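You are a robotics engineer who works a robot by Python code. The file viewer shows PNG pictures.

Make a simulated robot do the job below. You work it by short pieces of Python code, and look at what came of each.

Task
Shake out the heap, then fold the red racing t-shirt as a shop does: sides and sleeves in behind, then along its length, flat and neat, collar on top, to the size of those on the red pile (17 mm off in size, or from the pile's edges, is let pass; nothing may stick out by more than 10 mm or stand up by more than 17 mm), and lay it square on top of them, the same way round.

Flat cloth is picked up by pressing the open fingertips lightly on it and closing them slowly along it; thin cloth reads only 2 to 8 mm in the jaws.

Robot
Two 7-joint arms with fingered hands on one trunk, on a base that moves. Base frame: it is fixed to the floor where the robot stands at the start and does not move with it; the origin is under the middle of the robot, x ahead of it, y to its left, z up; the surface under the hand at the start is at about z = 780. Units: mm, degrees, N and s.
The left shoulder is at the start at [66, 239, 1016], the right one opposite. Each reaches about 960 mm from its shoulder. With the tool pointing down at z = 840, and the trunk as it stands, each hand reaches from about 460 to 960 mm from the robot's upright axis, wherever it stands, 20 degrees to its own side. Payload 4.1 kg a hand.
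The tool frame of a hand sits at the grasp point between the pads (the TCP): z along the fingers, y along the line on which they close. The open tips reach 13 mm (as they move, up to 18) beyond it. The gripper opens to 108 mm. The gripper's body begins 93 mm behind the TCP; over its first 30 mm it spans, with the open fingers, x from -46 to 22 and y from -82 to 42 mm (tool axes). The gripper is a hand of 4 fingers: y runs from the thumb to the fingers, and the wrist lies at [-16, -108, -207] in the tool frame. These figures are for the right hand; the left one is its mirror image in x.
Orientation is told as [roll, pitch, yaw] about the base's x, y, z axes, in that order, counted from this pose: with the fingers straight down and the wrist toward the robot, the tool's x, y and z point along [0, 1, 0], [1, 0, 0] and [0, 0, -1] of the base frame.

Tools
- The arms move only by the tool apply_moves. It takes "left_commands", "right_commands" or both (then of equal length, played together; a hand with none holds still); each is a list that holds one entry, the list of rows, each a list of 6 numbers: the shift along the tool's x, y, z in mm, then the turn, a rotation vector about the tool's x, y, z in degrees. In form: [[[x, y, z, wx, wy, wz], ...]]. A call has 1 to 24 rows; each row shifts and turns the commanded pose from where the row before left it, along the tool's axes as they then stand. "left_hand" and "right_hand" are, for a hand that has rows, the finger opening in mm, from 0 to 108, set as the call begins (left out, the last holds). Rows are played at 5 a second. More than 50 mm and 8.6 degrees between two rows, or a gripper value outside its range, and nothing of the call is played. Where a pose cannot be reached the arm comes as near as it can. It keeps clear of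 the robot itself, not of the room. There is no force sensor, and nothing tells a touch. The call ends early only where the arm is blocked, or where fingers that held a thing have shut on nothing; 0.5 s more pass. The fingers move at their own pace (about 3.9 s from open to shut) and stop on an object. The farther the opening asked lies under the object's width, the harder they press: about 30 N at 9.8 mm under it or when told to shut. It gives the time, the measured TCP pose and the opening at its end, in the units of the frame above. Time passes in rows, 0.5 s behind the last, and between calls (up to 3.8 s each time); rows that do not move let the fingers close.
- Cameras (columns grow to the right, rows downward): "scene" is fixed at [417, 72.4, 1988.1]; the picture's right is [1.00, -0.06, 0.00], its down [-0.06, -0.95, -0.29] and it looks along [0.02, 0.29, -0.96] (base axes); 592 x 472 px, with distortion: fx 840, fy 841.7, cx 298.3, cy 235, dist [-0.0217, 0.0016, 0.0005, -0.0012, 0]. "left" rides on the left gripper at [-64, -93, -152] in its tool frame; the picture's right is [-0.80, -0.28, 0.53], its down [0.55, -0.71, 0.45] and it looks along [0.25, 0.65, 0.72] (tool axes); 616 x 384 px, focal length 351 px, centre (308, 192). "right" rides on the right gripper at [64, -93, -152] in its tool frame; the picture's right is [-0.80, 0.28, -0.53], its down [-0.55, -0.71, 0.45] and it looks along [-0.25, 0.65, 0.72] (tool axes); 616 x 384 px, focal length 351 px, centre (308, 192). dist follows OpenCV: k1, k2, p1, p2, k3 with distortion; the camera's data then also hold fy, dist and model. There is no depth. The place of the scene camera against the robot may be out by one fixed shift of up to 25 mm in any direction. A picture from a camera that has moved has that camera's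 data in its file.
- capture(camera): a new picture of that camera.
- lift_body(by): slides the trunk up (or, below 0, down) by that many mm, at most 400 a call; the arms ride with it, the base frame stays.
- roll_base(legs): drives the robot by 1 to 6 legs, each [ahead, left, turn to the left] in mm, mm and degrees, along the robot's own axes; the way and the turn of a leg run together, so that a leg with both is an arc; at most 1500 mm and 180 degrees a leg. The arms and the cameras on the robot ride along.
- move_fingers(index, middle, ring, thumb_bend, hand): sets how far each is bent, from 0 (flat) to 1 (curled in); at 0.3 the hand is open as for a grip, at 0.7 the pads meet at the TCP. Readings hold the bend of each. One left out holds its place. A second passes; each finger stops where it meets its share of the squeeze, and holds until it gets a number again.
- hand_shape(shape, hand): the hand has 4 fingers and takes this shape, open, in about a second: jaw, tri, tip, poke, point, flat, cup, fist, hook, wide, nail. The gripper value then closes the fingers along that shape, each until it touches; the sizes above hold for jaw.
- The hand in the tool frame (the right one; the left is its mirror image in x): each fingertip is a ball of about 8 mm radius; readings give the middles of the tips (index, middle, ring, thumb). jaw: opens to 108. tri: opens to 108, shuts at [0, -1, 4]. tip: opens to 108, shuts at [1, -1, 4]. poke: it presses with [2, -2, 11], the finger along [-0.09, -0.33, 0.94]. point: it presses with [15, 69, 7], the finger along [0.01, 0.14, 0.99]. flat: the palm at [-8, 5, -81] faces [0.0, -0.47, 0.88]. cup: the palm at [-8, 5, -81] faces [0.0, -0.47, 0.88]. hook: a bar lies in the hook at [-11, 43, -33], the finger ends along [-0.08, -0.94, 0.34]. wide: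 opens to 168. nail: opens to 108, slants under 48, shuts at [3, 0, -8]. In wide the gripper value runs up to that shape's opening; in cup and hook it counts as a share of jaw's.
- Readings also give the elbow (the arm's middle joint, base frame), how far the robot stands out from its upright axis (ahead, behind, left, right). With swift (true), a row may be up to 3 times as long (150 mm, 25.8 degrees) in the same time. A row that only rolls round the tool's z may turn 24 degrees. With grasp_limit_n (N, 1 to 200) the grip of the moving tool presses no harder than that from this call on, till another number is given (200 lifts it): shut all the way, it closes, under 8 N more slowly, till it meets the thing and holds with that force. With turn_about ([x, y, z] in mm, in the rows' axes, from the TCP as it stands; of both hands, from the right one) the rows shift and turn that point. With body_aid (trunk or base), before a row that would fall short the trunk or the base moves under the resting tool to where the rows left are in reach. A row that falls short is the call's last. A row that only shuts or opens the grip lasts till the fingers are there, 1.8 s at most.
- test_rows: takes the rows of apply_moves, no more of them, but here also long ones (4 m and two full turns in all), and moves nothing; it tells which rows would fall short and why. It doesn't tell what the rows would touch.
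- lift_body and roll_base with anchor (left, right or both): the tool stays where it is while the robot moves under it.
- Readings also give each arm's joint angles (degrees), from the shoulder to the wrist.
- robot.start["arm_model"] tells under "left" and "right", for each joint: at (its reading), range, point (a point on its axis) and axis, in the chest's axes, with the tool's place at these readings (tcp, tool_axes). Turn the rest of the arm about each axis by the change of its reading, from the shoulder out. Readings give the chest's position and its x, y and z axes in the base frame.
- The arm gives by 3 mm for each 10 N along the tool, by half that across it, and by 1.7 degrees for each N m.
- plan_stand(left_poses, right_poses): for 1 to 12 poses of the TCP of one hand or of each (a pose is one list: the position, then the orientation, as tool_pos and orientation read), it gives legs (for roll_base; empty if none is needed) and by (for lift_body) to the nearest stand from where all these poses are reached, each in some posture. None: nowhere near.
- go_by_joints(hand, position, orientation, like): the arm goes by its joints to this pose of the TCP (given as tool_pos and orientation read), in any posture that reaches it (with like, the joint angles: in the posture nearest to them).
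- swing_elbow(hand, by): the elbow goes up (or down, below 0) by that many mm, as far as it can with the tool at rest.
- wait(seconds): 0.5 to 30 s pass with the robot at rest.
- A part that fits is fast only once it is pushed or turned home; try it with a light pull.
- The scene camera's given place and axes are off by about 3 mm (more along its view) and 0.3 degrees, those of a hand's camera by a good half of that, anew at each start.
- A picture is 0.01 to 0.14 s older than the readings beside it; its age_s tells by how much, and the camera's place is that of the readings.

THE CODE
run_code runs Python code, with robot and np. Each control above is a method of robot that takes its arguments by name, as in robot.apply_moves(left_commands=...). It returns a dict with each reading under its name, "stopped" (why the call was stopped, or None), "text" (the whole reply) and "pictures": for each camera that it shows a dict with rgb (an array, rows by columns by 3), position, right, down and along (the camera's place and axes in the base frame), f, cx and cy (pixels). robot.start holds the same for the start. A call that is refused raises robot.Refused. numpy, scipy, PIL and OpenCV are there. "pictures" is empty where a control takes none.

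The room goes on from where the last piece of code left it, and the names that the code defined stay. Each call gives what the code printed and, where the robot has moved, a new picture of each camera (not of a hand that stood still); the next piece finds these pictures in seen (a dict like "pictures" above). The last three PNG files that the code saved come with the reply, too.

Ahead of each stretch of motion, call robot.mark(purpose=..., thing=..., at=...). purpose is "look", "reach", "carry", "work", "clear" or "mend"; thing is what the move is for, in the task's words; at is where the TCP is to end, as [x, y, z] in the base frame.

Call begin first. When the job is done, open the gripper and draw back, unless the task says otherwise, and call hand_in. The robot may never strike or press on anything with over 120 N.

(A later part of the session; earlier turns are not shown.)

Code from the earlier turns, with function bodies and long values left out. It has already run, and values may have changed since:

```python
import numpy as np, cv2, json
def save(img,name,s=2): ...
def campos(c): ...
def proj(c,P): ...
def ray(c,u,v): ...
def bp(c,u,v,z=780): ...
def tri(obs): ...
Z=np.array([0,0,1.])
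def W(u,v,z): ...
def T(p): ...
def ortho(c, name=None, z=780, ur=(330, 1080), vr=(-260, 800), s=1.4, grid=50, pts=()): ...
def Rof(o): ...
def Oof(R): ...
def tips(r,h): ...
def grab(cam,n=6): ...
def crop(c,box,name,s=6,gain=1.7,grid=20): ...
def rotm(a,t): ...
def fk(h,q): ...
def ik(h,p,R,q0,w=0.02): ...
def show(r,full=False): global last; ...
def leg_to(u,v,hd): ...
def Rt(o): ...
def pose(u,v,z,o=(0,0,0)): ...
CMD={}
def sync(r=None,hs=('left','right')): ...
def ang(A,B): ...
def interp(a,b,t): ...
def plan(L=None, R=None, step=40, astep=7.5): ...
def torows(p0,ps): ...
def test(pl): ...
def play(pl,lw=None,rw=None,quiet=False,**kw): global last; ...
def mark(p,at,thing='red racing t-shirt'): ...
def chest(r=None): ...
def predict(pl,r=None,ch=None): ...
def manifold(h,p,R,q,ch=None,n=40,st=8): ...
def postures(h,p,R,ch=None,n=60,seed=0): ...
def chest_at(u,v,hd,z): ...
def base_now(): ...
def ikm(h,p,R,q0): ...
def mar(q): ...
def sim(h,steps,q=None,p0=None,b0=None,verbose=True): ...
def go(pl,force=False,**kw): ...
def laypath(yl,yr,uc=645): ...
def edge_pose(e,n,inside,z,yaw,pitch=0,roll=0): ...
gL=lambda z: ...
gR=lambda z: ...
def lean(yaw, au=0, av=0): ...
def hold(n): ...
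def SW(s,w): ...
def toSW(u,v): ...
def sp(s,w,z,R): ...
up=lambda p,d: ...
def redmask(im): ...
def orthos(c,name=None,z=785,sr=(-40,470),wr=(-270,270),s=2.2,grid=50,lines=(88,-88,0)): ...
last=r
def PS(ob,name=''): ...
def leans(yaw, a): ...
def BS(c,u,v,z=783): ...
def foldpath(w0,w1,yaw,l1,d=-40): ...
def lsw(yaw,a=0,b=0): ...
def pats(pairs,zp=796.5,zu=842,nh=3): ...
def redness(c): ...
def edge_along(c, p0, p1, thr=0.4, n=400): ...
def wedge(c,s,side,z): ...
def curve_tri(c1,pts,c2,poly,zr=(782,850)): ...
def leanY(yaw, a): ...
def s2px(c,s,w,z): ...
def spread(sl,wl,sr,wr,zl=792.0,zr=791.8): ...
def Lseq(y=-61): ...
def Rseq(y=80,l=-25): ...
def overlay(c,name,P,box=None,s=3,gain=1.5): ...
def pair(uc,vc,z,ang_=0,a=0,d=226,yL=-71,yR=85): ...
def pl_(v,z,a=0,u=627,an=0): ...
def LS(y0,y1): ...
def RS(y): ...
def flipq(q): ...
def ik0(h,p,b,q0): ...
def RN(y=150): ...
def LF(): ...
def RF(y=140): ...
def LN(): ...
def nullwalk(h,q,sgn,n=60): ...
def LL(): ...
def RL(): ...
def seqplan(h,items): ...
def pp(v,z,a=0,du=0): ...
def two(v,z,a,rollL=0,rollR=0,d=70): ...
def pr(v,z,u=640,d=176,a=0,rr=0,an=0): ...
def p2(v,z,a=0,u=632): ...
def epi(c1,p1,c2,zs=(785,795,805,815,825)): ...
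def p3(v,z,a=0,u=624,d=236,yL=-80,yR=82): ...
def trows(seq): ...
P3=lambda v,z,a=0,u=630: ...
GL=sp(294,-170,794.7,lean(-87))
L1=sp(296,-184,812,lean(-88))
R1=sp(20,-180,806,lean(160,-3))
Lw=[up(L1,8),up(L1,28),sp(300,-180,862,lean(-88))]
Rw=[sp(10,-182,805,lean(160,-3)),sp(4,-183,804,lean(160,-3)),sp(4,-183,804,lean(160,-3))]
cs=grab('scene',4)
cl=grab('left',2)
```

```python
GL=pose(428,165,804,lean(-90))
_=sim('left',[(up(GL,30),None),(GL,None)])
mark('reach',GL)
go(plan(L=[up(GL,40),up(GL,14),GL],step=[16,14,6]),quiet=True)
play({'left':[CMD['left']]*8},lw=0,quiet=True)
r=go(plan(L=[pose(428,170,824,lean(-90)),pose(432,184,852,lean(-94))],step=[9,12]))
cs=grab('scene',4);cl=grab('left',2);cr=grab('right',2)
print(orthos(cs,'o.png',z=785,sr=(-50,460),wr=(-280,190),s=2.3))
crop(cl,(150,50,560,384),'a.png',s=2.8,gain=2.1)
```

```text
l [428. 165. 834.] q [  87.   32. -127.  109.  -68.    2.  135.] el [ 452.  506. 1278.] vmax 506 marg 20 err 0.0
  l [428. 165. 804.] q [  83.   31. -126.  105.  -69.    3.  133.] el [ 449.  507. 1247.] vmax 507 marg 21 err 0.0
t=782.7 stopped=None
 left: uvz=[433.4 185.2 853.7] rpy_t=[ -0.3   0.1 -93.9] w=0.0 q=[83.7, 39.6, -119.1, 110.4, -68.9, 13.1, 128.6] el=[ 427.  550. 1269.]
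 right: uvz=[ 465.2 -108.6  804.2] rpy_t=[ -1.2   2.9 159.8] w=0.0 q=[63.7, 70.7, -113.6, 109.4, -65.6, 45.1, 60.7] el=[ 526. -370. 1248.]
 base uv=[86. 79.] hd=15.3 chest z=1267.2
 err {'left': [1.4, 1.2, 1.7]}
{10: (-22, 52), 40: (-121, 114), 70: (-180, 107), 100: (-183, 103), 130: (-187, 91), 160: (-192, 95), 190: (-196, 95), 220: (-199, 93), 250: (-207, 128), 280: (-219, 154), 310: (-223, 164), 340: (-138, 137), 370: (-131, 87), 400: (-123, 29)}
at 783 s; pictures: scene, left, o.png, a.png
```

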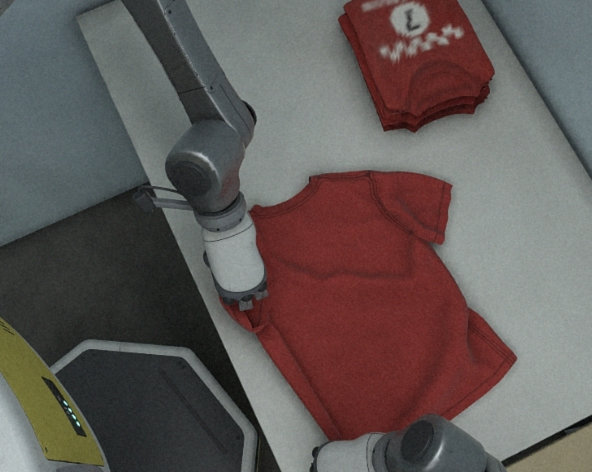

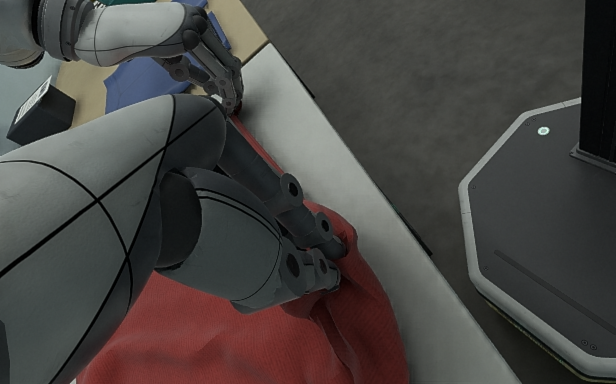

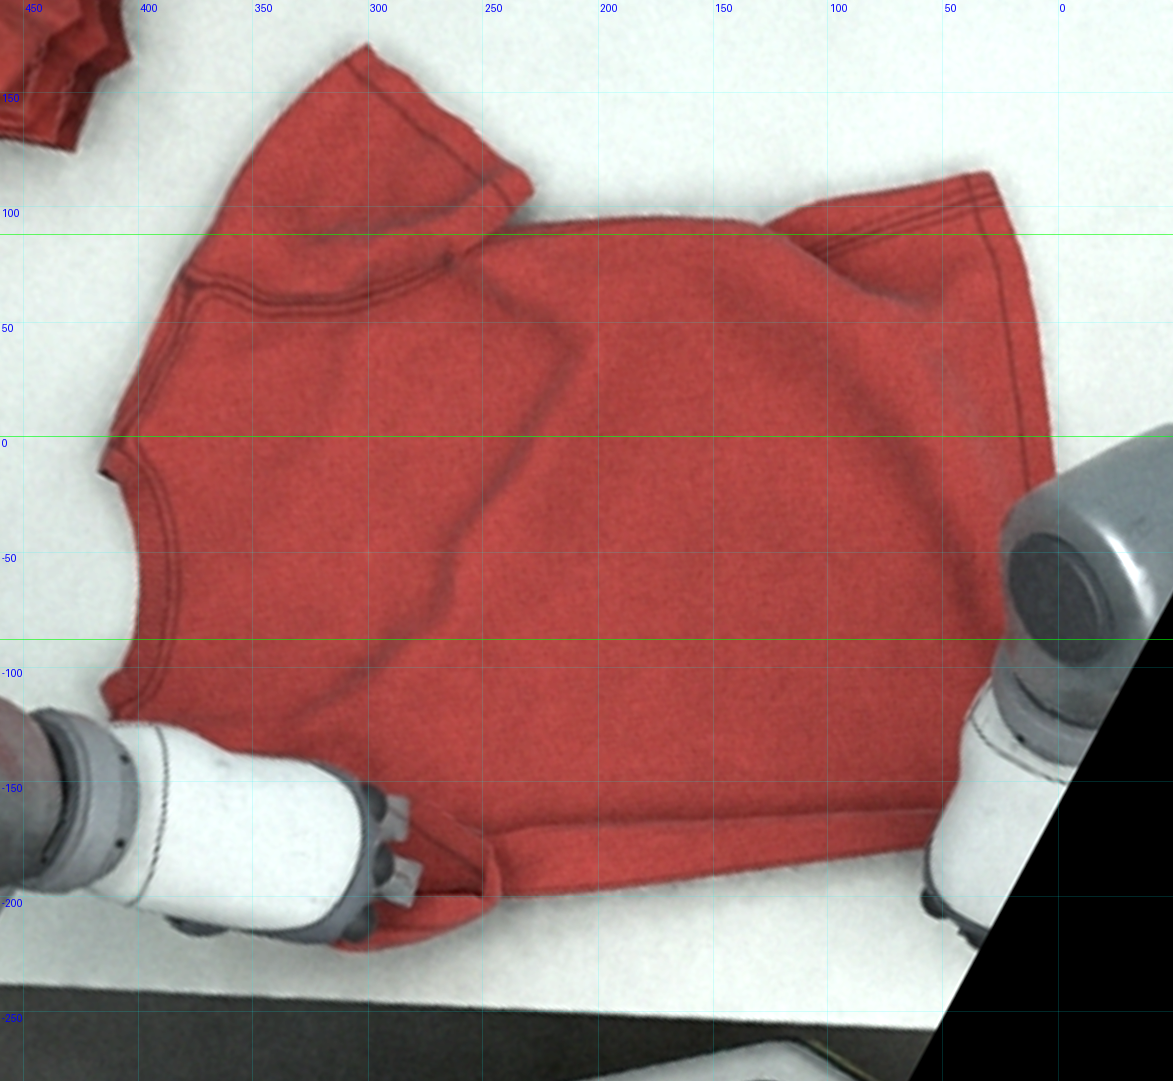

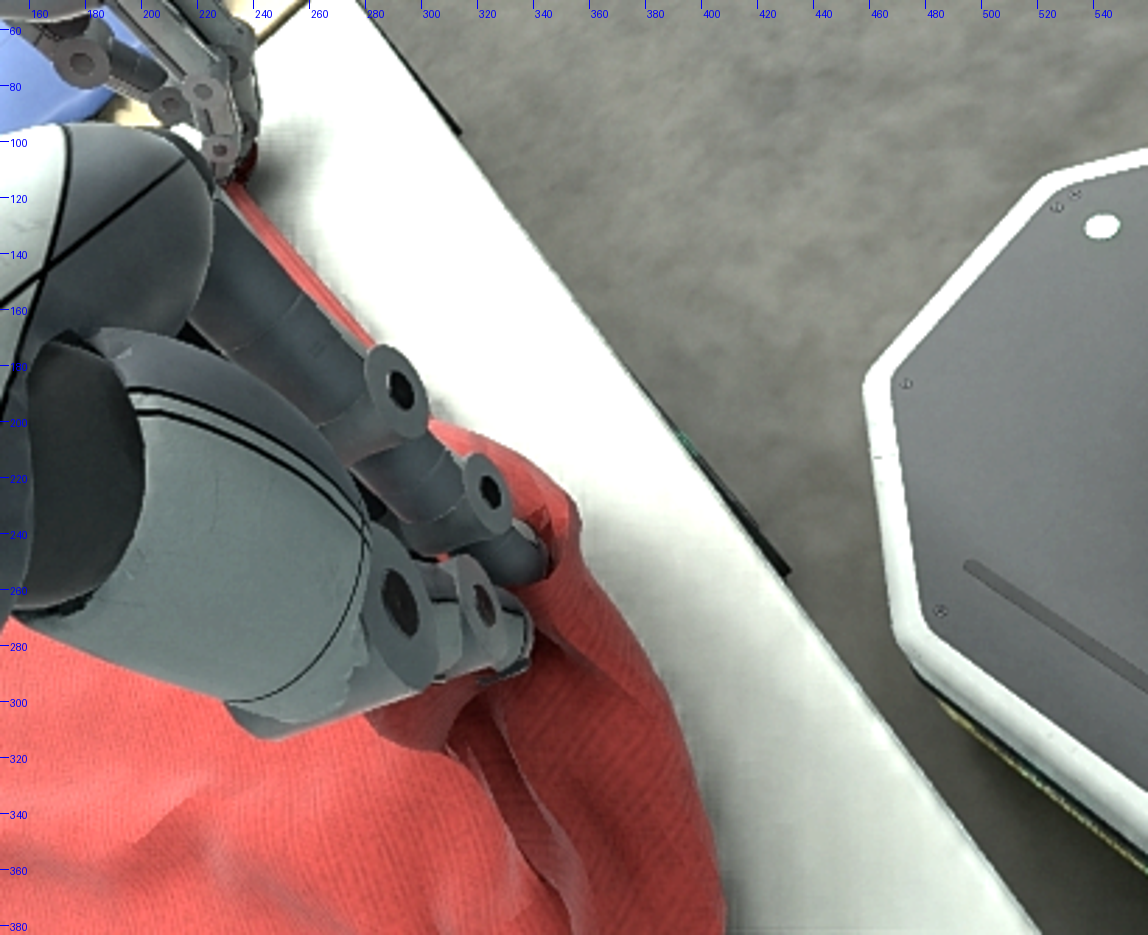

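```python
SO=np.array(SW(0,-38));SA=6.5;yl=-90+SA;yf=90+SA
for h in CMD: print(h,toSW(*T(CMD[h][0])[:2]).round(1))
Lw=[sp(320,-150,876,lean(-100,-3)),sp(324,-128,897,lean(-106,-1)),sp(324,-88,906,lean(-110,3)),sp(324,-40,893,lean(-110,6)),sp(323,-8,864,lean(-108,9)),sp(322,5,840,lean(-106,10))]
Rw=[sp(16,-141,812,lean(161,-2)),sp(17,-125,826,lean(162,1)),sp(17,-100,836,lean(163,6)),sp(17,-74,833,lean(164,10)),sp(17,-57,822,lean(164,14)),sp(17,-50,814,lean(164,16))]
pl=plan(L=Lw,R=Rw,step=20);predict(pl)
mark('work',Lw[-1])
r=go(pl)
cs=grab('scene',4);cl=grab('left',2);cr=grab('right',2)
print(orthos(cs,'o.png',z=788,sr=(-50,460),wr=(-200,250),s=2.3))
crop(cl,(100,50,616,384),'a.png',s=2.3,gain=2.1)
```

```text
left [ 307.4 -145.2]
right [  12.8 -144.5]
left q [  73.   31. -102.   70.  -40.   57.   87.] elbow [ 437.  513. 1187.] vmax 578.0 zmin 1187.0 err 0.0
right q [  64.   58. -109.   78.  -42.   78.   41.] elbow [ 566. -305. 1204.] vmax -305.0 zmin 1204.0 err 0.0
t=786.7 stopped=None
 left: uvz=[581.1 215.6 840.9] rpy_t=[  -9.8   -2.7 -105.6] w=0.0 q=[72.9, 31.2, -102.1, 70.3, -40.9, 56.3, 88.3] el=[ 436.  515. 1189.]
 right: uvz=[558.8 -93.1 813.4] rpy_t=[  4.3 -15.6 163.4] w=0.0 q=[63.7, 58.1, -109.3, 78.6, -42.3, 77.2, 40.5] el=[ 563. -305. 1208.]
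 base uv=[86. 79.] hd=15.3 chest z=1268.1
 err {'left': [1.5, 0.1, 0.9], 'right': [-0.6, 0.6, -0.6]}
{10: (-87, -68), 40: (-89, 153), 70: (-89, 148), 100: (-89, 144), 130: (-88, 139), 160: (-88, 143), 190: (-88, 143), 220: (-88, 163), 250: (-88, 192), 280: (-87, 218), 310: (-85, 210), 340: (-83, 180), 370: (-77, 135), 400: (-76, 250)}
at 787 s; pictures: scene, right, left, o.png, a.png
```

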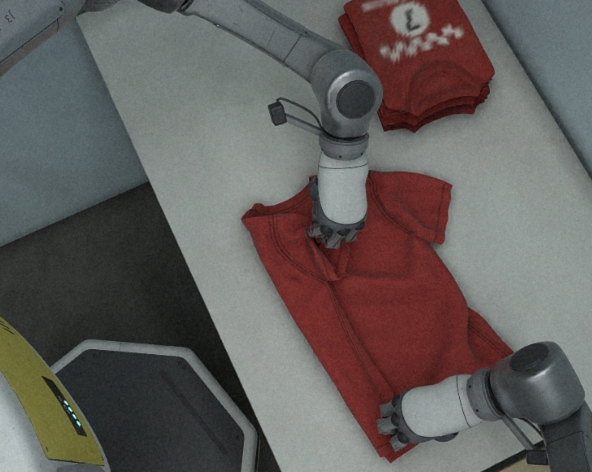

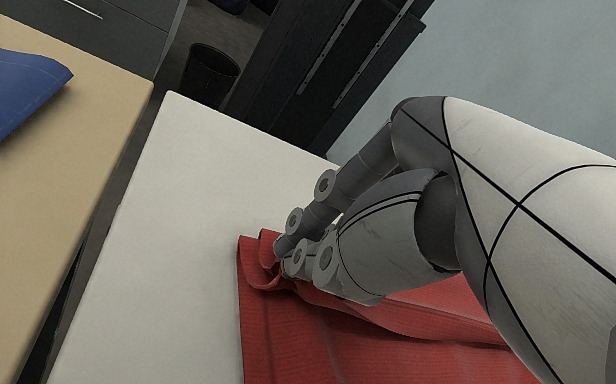

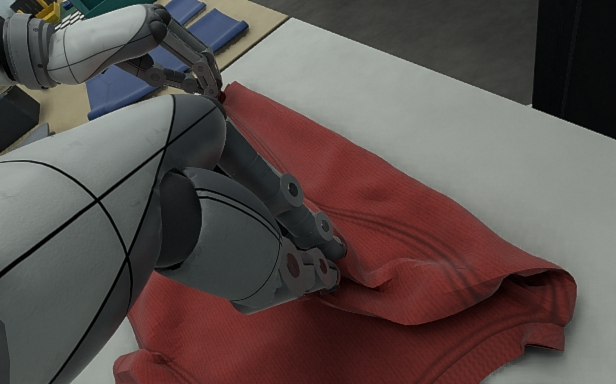

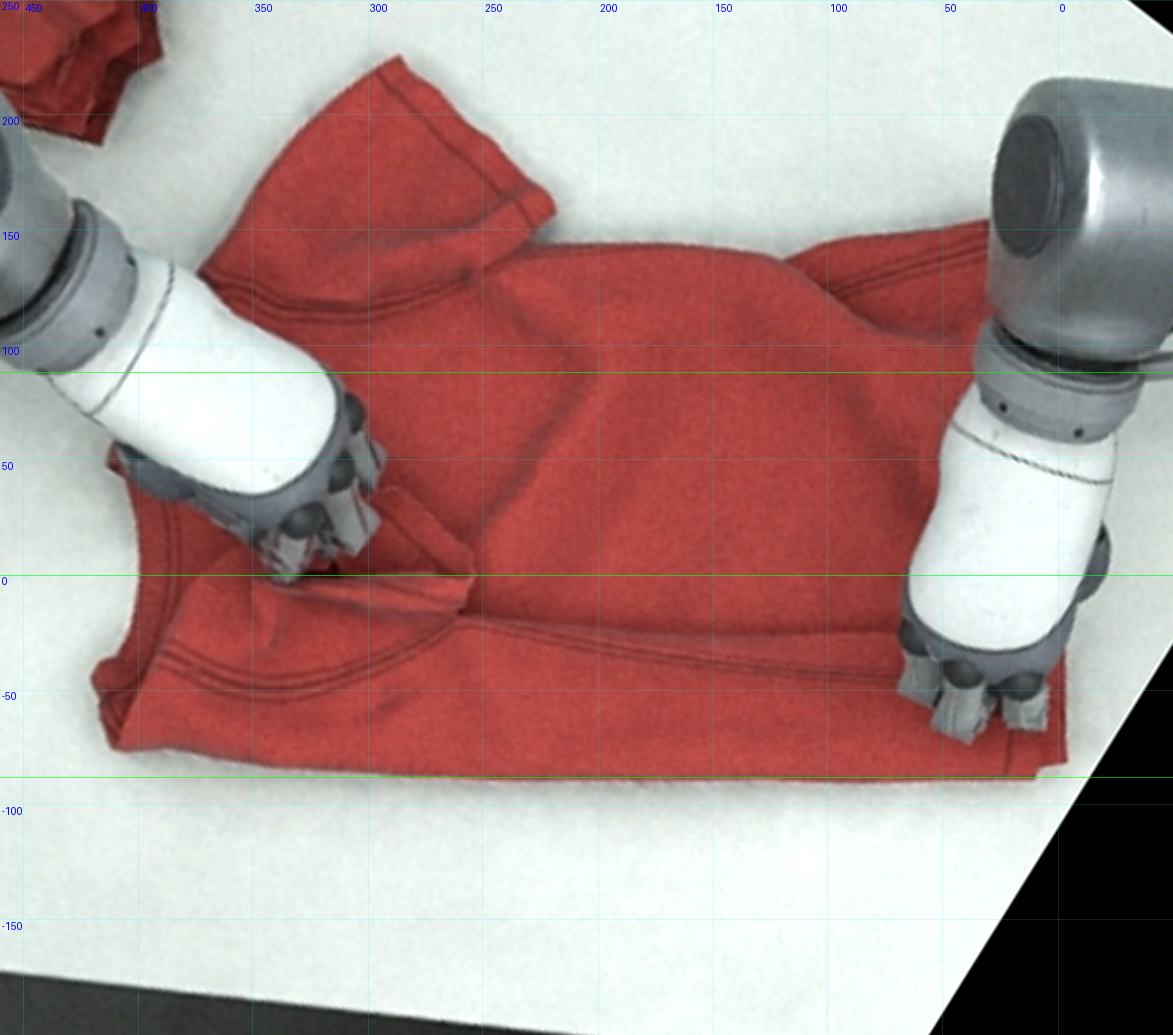

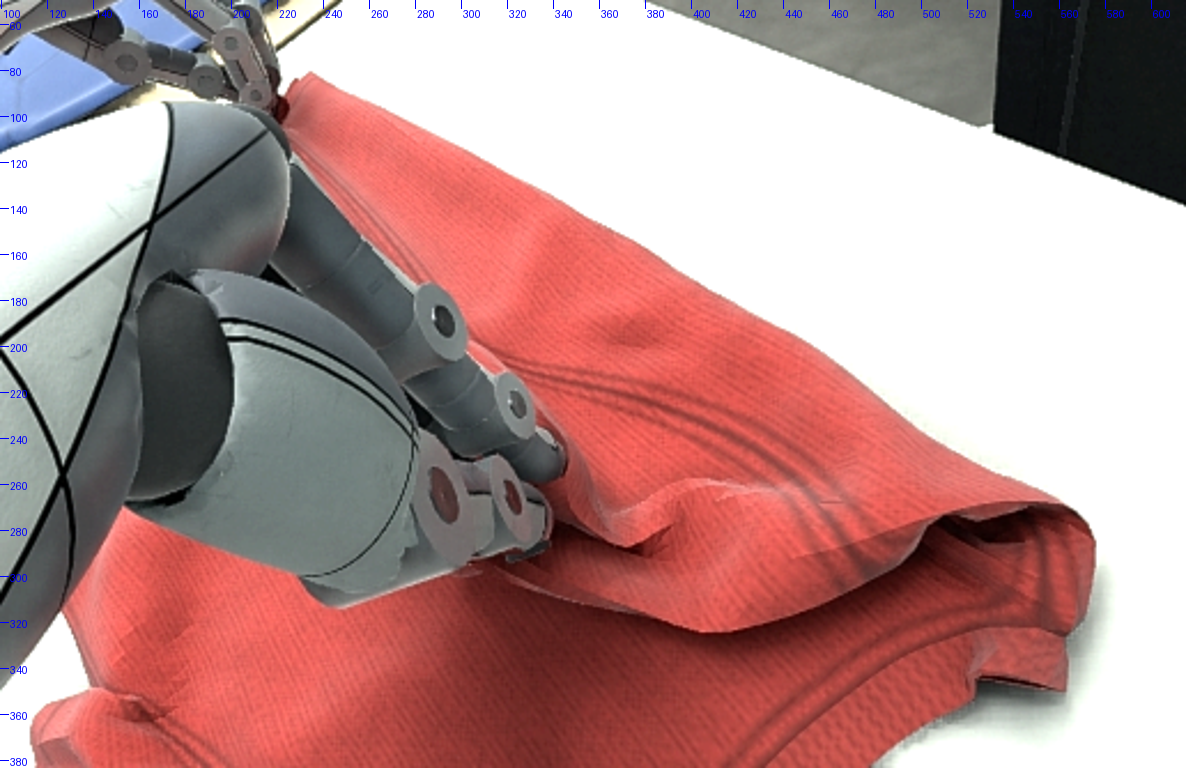

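```python
Lw=[sp(322,18,832,lean(-106,10)),sp(322,28,820,lean(-106,10))]
Rw=[sp(15,-42,813,lean(164,15)),sp(14,-35,808,lean(164,12))]
mark('work',Lw[-1])
r=go(plan(L=Lw,R=Rw,step=6))
cs=grab('scene',4);cl=grab('left',2);cr=grab('right',2)
print(orthos(cs,'o.png',z=790,sr=(-50,460),wr=(-130,250),s=2.3))
crop(cl,(100,50,616,384),'a.png',s=2.3,gain=2.1)
crop(cr,(200,200,520,384),'b.png',s=3.5,gain=1.8)
```

```text
t=788.7 stopped=None
 left: uvz=[603.7 218.6 821.4] rpy_t=[  -9.7   -2.7 -105.6] w=0.0 q=[71.4, 27.5, -102.0, 61.7, -39.3, 59.5, 84.3] el=[ 441.  496. 1171.]
 right: uvz=[574.2 -95.6 807.8] rpy_t=[  3.5 -11.6 163.6] w=0.0 q=[64.2, 58.4, -109.1, 78.3, -44.2, 74.7, 40.5] el=[ 563. -306. 1211.]
 base uv=[86. 79.] hd=15.3 chest z=1268.0
 err {'left': [1.3, 0.4, 1.4], 'right': [-0.5, -0.5, -0.2]}
{10: (-77, -54), 40: (-80, 154), 70: (-81, 149), 100: (-81, 144), 130: (-82, 139), 160: (-83, 143), 190: (-83, 143), 220: (-82, 163), 250: (-81, 191), 280: (-79, 217), 310: (-77, 209), 340: (-77, 179), 370: (-73, 50), 400: (-70, 250)}
at 789 s; pictures: scene, right, left, o.png, a.png, b.png
```

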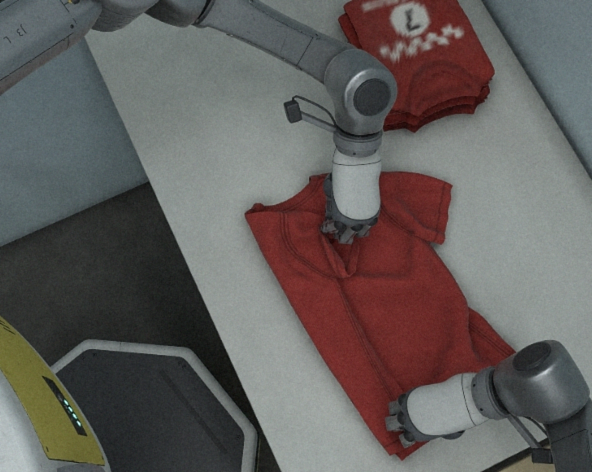

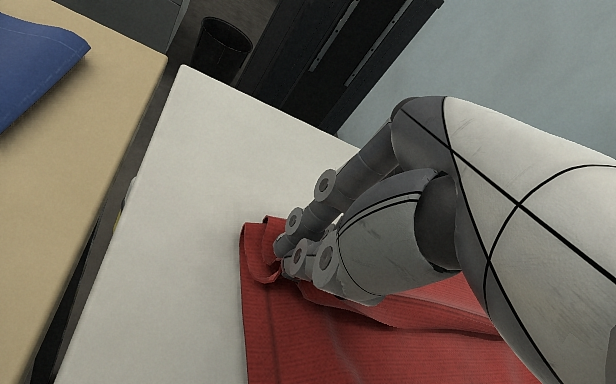

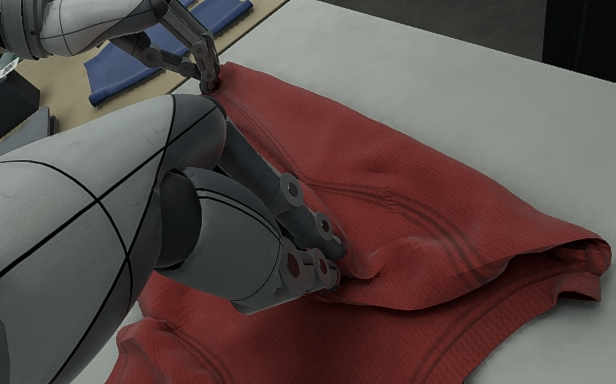

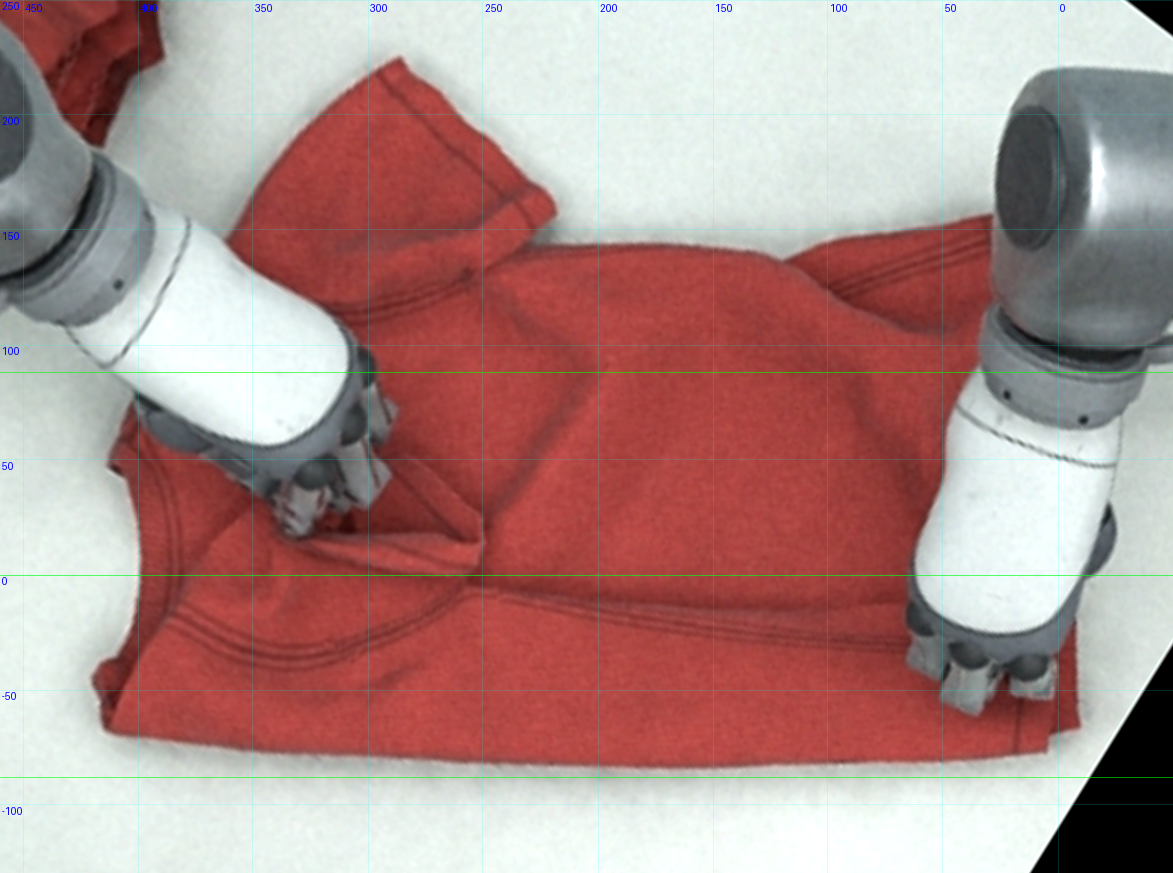

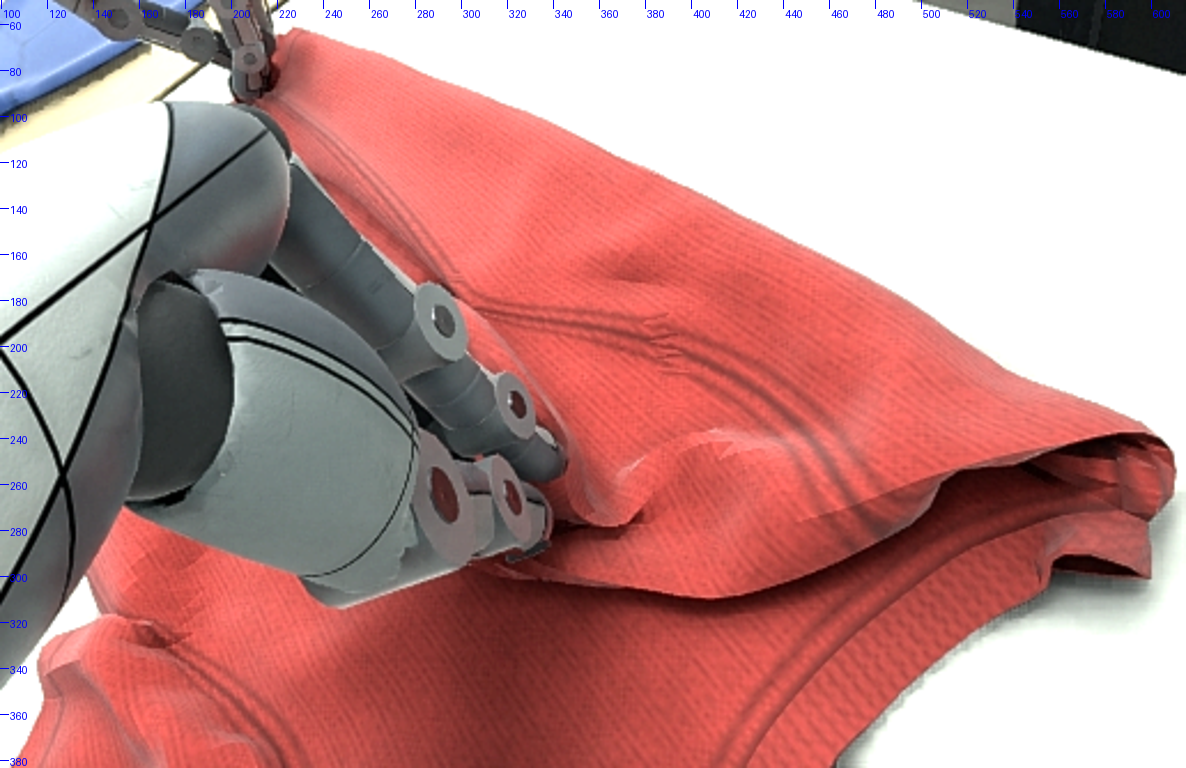

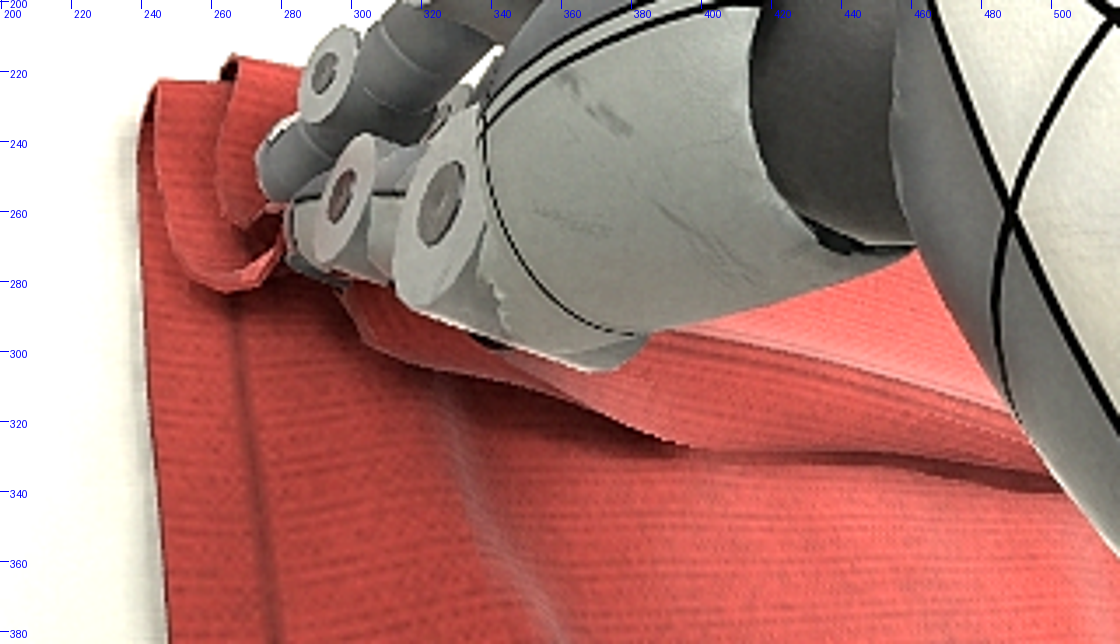

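```python
Lw=[CMD['left']]*3+[sp(320,33,819,lean(-105,6)),sp(316,42,817,lean(-104,1)),sp(311,53,815,lean(-102,-4)),sp(306,65,815,lean(-100,-8)),sp(303,76,821,lean(-97,-9)),sp(302,86,842,lean(-92,-9)),sp(302,104,868,lean(-84,-9))]
Rw=[CMD['right']]*3+[sp(14,-31,806,lean(164,6)),sp(14,-23,805,lean(164,0)),sp(14,-13,805,lean(164,-6)),sp(14,-3,805,lean(164,-10)),sp(14,7,812,lean(162,-11)),sp(15,26,838,lean(158,-10)),sp(18,60,865,lean(152,-8))]
pl={'left':Lw,'right':Rw};predict(pl)
mark('clear',Lw[-1])
r=go(pl,lw=28,rw=26)
cs=grab('scene',4);cl=grab('left',2);cr=grab('right',2)
print(orthos(cs,'o.png',z=790,sr=(-50,460),wr=(-130,250),s=2.3))
crop(cl,(100,50,616,384),'a.png',s=2.3,gain=2.1)
crop(cr,(150,50,616,384),'b.png',s=2.5,gain=1.8)
```

```text
left q [  76.   34. -102.   75.  -47.   29.  102.] elbow [ 438.  527. 1217.] vmax 527.0 zmin 1169.0 err 0.0
right q [  71.   65. -106.   84.  -49.   61.   52.] elbow [ 562. -330. 1266.] vmax -306.0 zmin 1208.0 err 0.0
t=792.1 stopped=None
 left: uvz=[681.8 207.9 869.3] rpy_t=[  9.   -1.2 -83.9] w=28.1 q=[76.4, 34.6, -101.6, 75.5, -47.2, 28.6, 102.2] el=[ 434.  530. 1220.]
 right: uvz=[667.8 -80.2 864.7] rpy_t=[ -3.7   6.8 151.7] w=28.4 q=[71.5, 65.8, -105.9, 84.2, -48.8, 60.5, 51.7] el=[ 557. -330. 1271.]
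 base uv=[86. 79.] hd=15.3 chest z=1269.0
 err {'left': [1.6, 1.1, 1.3], 'right': [-0.8, 0.1, -0.3]}
{10: (-76, 51), 40: (-80, 30), 70: (-81, 149), 100: (-82, 144), 130: (-83, 140), 160: (-84, 143), 190: (-83, 143), 220: (-83, 163), 250: (-81, 191), 280: (-80, 217), 310: (-78, 210), 340: (-77, 113), 370: (-73, 113), 400: (-70, 246)}
at 792 s; pictures: scene, right, left, o.png, a.png, b.png
```

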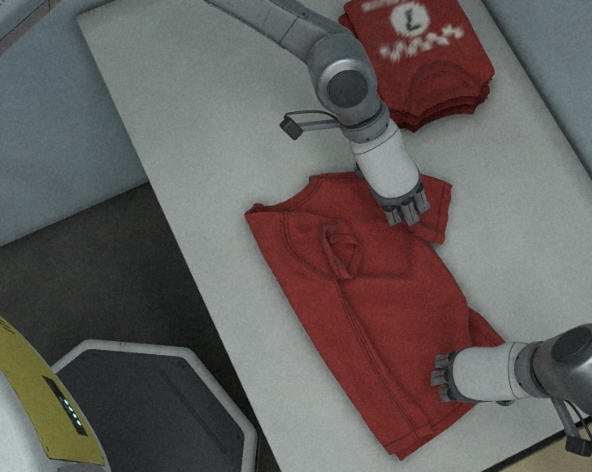

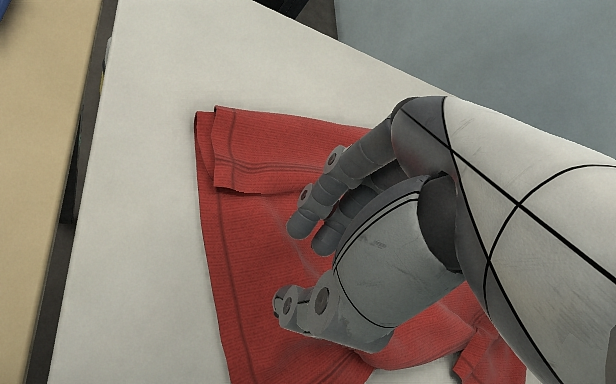

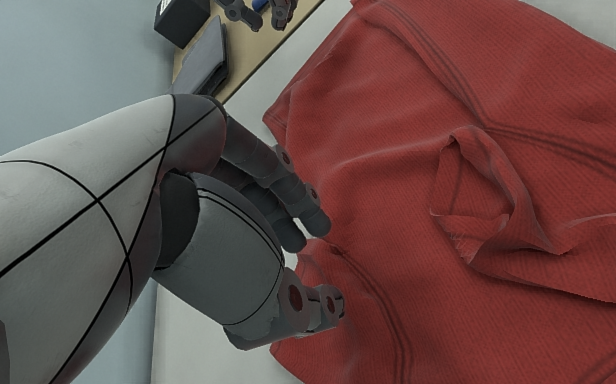

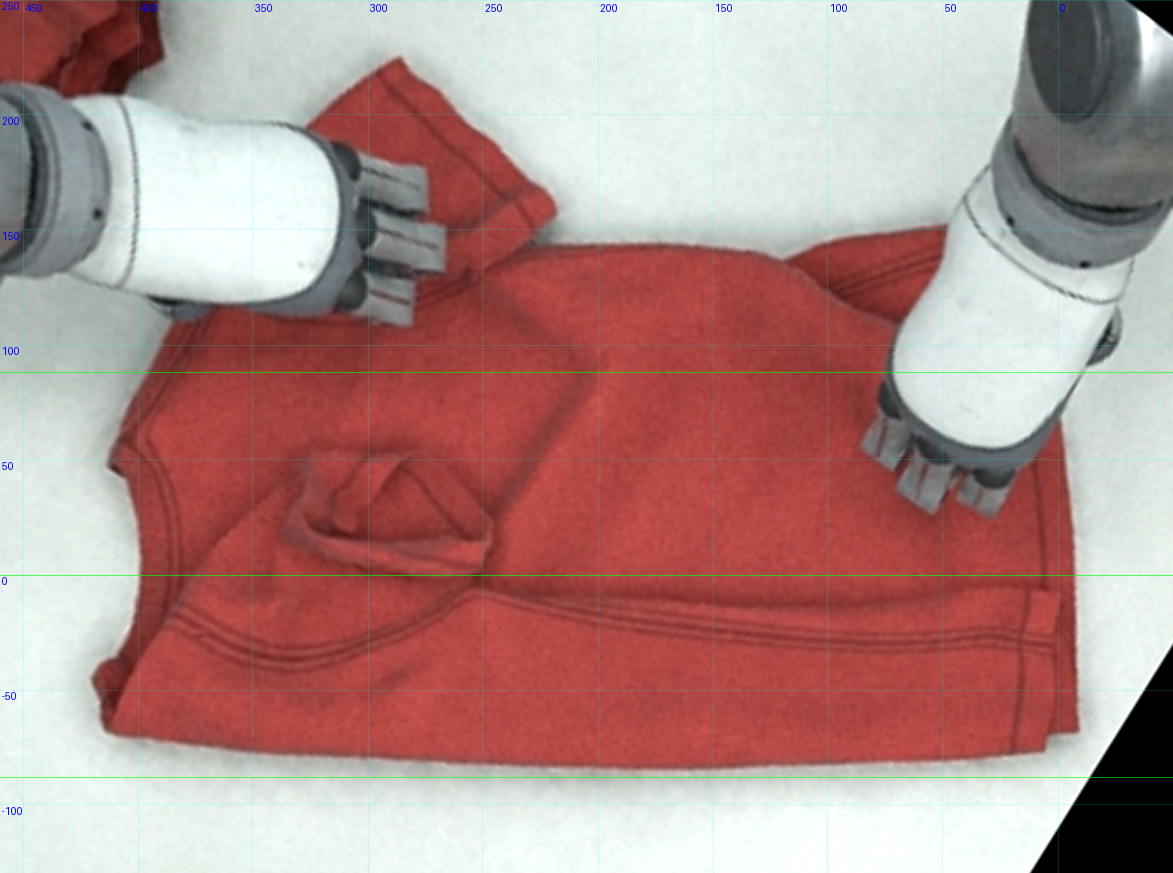

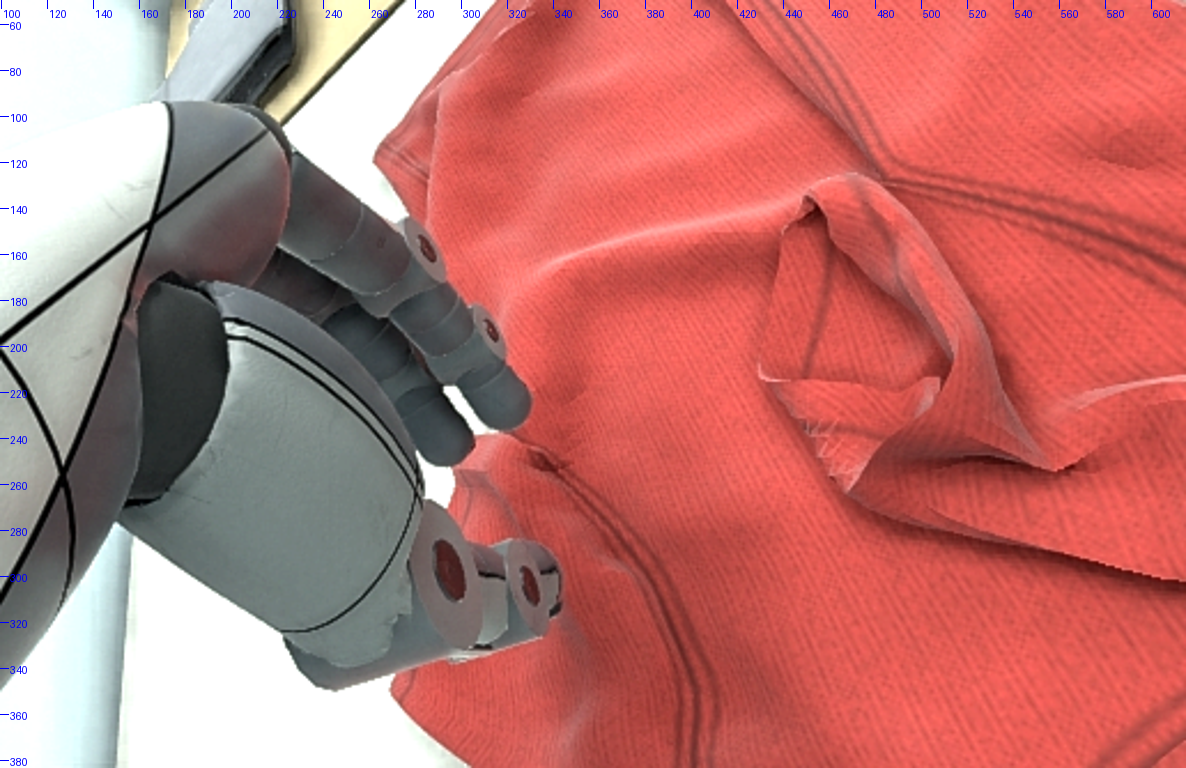

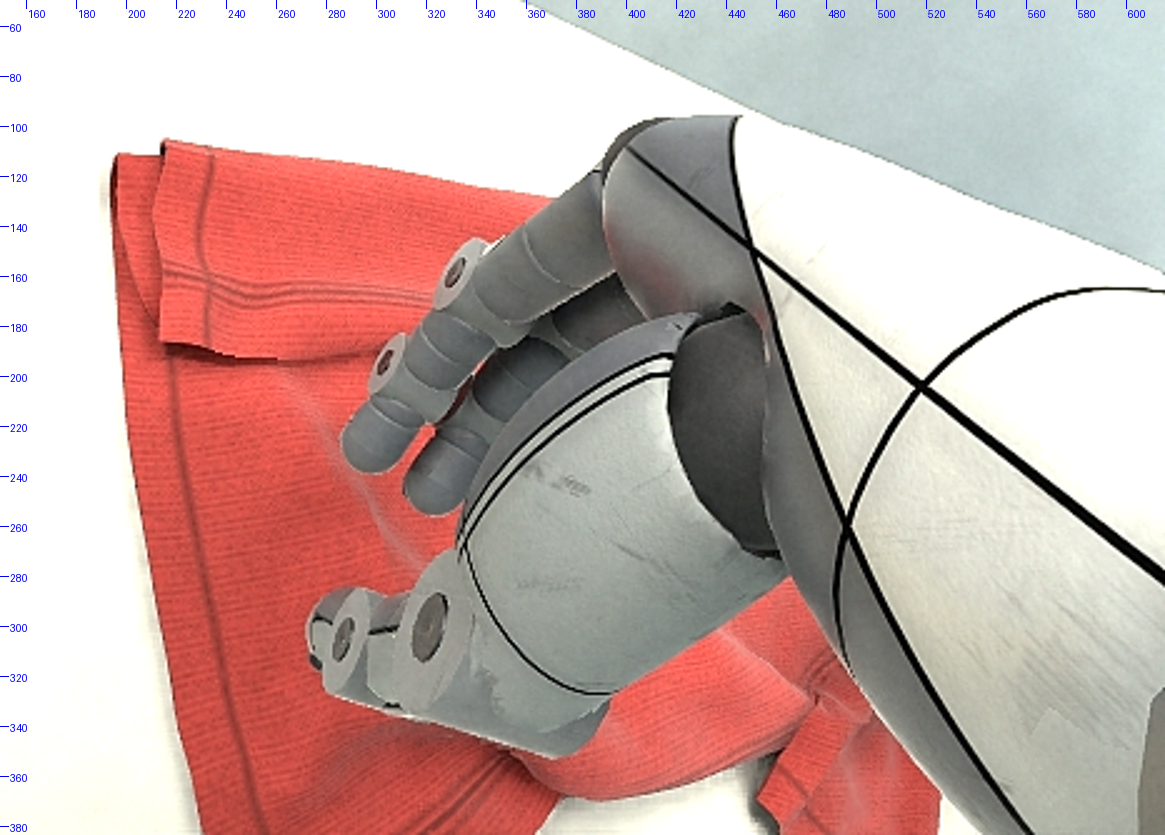

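```python
cs=grab('scene',8)
crop(cs,(280,190,400,300),'a.png',s=9,gain=2.0)
for p in [(484,128),(470,125),(500,165),(525,200),(559,252),(510,213),(470,263),(430,211),(450,135),(590,155),(545,140)]:
    print(p,[ (BS(cl,*p,z).tolist(),proj(cs,bp(cl,*p,z))[0].round(1).tolist()) for z in (795,805,815)])
```

```text
(484, 128) [([248.0, -7.0], [338.0, 283.6]), ([255.0, -5.0], [336.4, 277.5]), ([262.0, -4.0], [334.7, 271.3])]
(470, 125) [([239.0, -2.0], [344.0, 287.1]), ([246.0, -1.0], [342.1, 280.8]), ([254.0, 0.0], [340.2, 274.5])]
(500, 165) [([277.0, 2.0], [332.5, 264.2]), ([282.0, 3.0], [331.1, 258.9]), ([288.0, 4.0], [329.7, 253.6])]
(525, 200) [([304.0, 6.0], [324.7, 247.9]), ([308.0, 7.0], [323.6, 243.3]), ([313.0, 7.0], [322.5, 238.7])]
(559, 252) [([336.0, 11.0], [316.1, 228.2]), ([339.0, 12.0], [315.3, 224.4]), ([342.0, 12.0], [314.6, 220.6])]
(510, 213) [([305.0, 16.0], [330.0, 243.5]), ([310.0, 17.0], [328.8, 239.1]), ([314.0, 17.0], [327.5, 234.6])]
(470, 263) [([317.0, 51.0], [345.2, 225.3]), ([321.0, 49.0], [343.3, 221.6]), ([325.0, 48.0], [341.4, 218.0])]
(430, 211) [([274.0, 53.0], [362.0, 248.3]), ([280.0, 51.0], [359.4, 243.7]), ([286.0, 50.0], [356.8, 239.0])]
(450, 135) [([235.0, 12.0], [353.2, 284.6]), ([242.0, 12.0], [351.0, 278.4]), ([250.0, 12.0], [348.7, 272.2])]
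(590, 155) [([303.0, -32.0], [303.3, 261.5]), ([307.0, -30.0], [303.1, 256.3]), ([312.0, -27.0], [302.9, 251.1])]
(545, 140) [([280.0, -24.0], [316.0, 271.2]), ([286.0, -22.0], [315.3, 265.6]), ([292.0, -20.0], [314.5, 260.0])]
at 792 s; pictures: a.png
```

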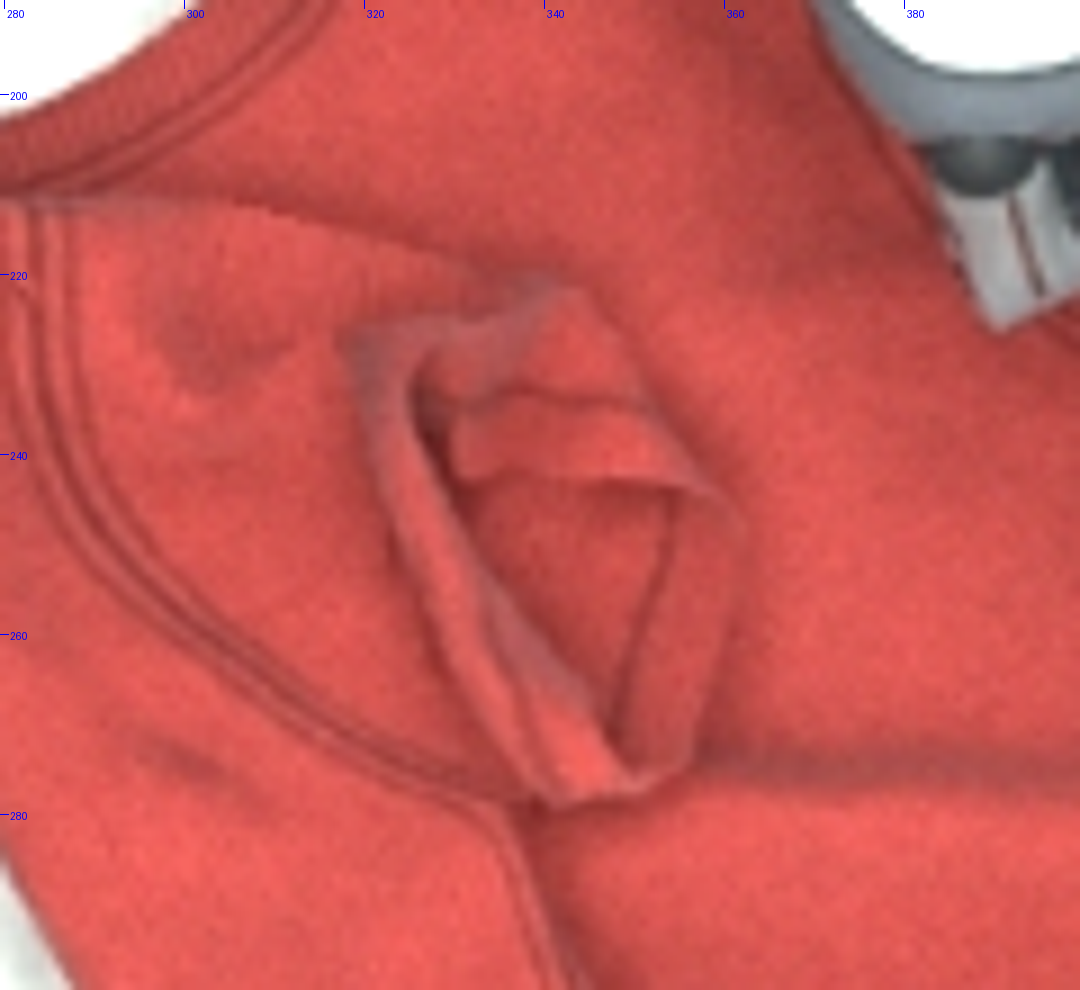

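```python
GL=sp(284,208,792.5,lean(-37,-2));GR=sp(34,143,792.7,lean(155,1))
br=[sp(292,20,856,lean(-84,-3)),sp(290,-14,826,lean(-84,0)),sp(290,-14,812,lean(-84,0)),sp(290,50,810,lean(-80,-6)),sp(290,110,850,lean(-62,-6)),up(GL,45)]
far=[GL,sp(312,216,832,lean(-24,-4)),sp(314,150,888,lean(-24,-10)),sp(315,95,898,lean(-24,-14)),sp(314,20,856,lean(-26,-22)),sp(316,-5,824,lean(-26,-24)),sp(308,-56,821,lean(-24,2))]
q,_=sim('left',[(p,None) for p in br+far])
q,_=sim('right',[(p,None) for p in [up(GR,45),GR,sp(18,110,828,lean(158,-9)),sp(12,60,815,lean(160,-22)),sp(12,30,812,lean(162,-19)),sp(12,0,814,lean(162,11))]])
t=robot.test_rows(left_commands=[torows(CMD['left'],br+far)]);print(t['text'][:500])
```

```text
l [598. 187. 856.] q [  78.   35. -108.   86.  -50.   24.  112.] el [ 431.  534. 1233.] vmax 534 marg 39 err 0.0
  l [564. 182. 826.] q [  76.   34. -110.   88.  -51.   22.  113.] el [ 430.  532. 1216.] vmax 532 marg 37 err 0.0
  l [564. 182. 812.] q [  74.   34. -110.   86.  -51.   22.  112.] el [ 428.  530. 1204.] vmax 530 marg 37 err 0.0
  l [628. 189. 810.] q [  73.   32. -107.   78.  -50.   20.  108.] el [ 429.  522. 1191.] vmax 522 marg 40 err 0.0
  l [688. 196. 850.] q [  81.   31. -113.   77.  -45.   11.  125.] el [ 448.  507. 1239.] vmax 517 marg 34 err 0.0
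  l [786. 201. 838.] q [  84.   19. -123.   57.  -33.    9.  144.] el [ 477.  434. 1235.] vmax 486 marg 24 err 0.0
  l [786. 201. 792.] q [  78.   17. -120.   50.  -33.   10.  139.] el [ 469.  426. 1187.] vmax 426 marg 27 err 0.0
  l [790. 229. 832.] q [  90.   18. -137.   64.  -21.   -4.  154.] el [ 484.  421. 1267.] vmax 421 marg 10 err 0.0
  l [725. 224. 888.] q [ 103.   22. -144.   91.  -18.  -26.  156.] el [ 479.  421. 1358.] vmax 423 marg 3 err 0.0
  l [670. 219. 898.] q [ 106.   22. -147.  105.  -17.  -42.  154.] el [ 475.  419. 1376.] vmax 419 marg 0 err 0.0
  l [595. 209. 856.] q [  95.   21. -147.  114.  -20.  -66.  144.] el [ 480.  436. 1303.] vmax 436 marg 0 err 0.0
  l [570. 208. 824.] q [  88.   20. -147.  113.  -22.  -72.  141.] el [ 476.  444. 1254.] vmax 444 marg 0 err 0.0
  l [521. 195. 821.] q [  96.   22. -144.  118.   -7.  -46.  142.] el [ 480.  436. 1311.] vmax 443 marg 1 err 0.0
  r [749. -55. 838.] q [  69.   46. -106.   45.  -38.   84.   37.] el [ 596. -222. 1199.] vmax -222 marg 31 err 0.0
  r [749. -55. 793.] q [  65.   41. -107.   36.  -37.   84.   33.] el [ 591. -201. 1162.] vmax -201 marg 31 err 0.0
  r [718. -75. 828.] q [  69.   56. -106.   67.  -47.   67.   41.] el [ 580. -282. 1233.] vmax -282 marg 41 err 0.0
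  r [669. -86. 815.] q [  70.   65. -109.   88.  -64.   46.   53.] el [ 559. -326. 1260.] vmax -326 marg 38 err 0.0
  r [640. -90. 812.] q [  70.   65. -110.   91.  -64.   47.   53.] el [ 557. -330. 1261.] vmax -330 marg 37 err 0.0
  r [610. -93. 814.] q [  65.   56. -108.   71.  -42.   78.   39.] el [ 571. -292. 1207.] vmax -292 marg 37 err 0.0
every row is in reach
left fingertips at the last pose, as now bent (base frame): [[432.0, 367.0, 817.0], [432.0, 386.0, 817.0], [433.0, 404.0, 821.0], [388.0, 379.0, 820.0]]
at 792 s; pictures: scene
```

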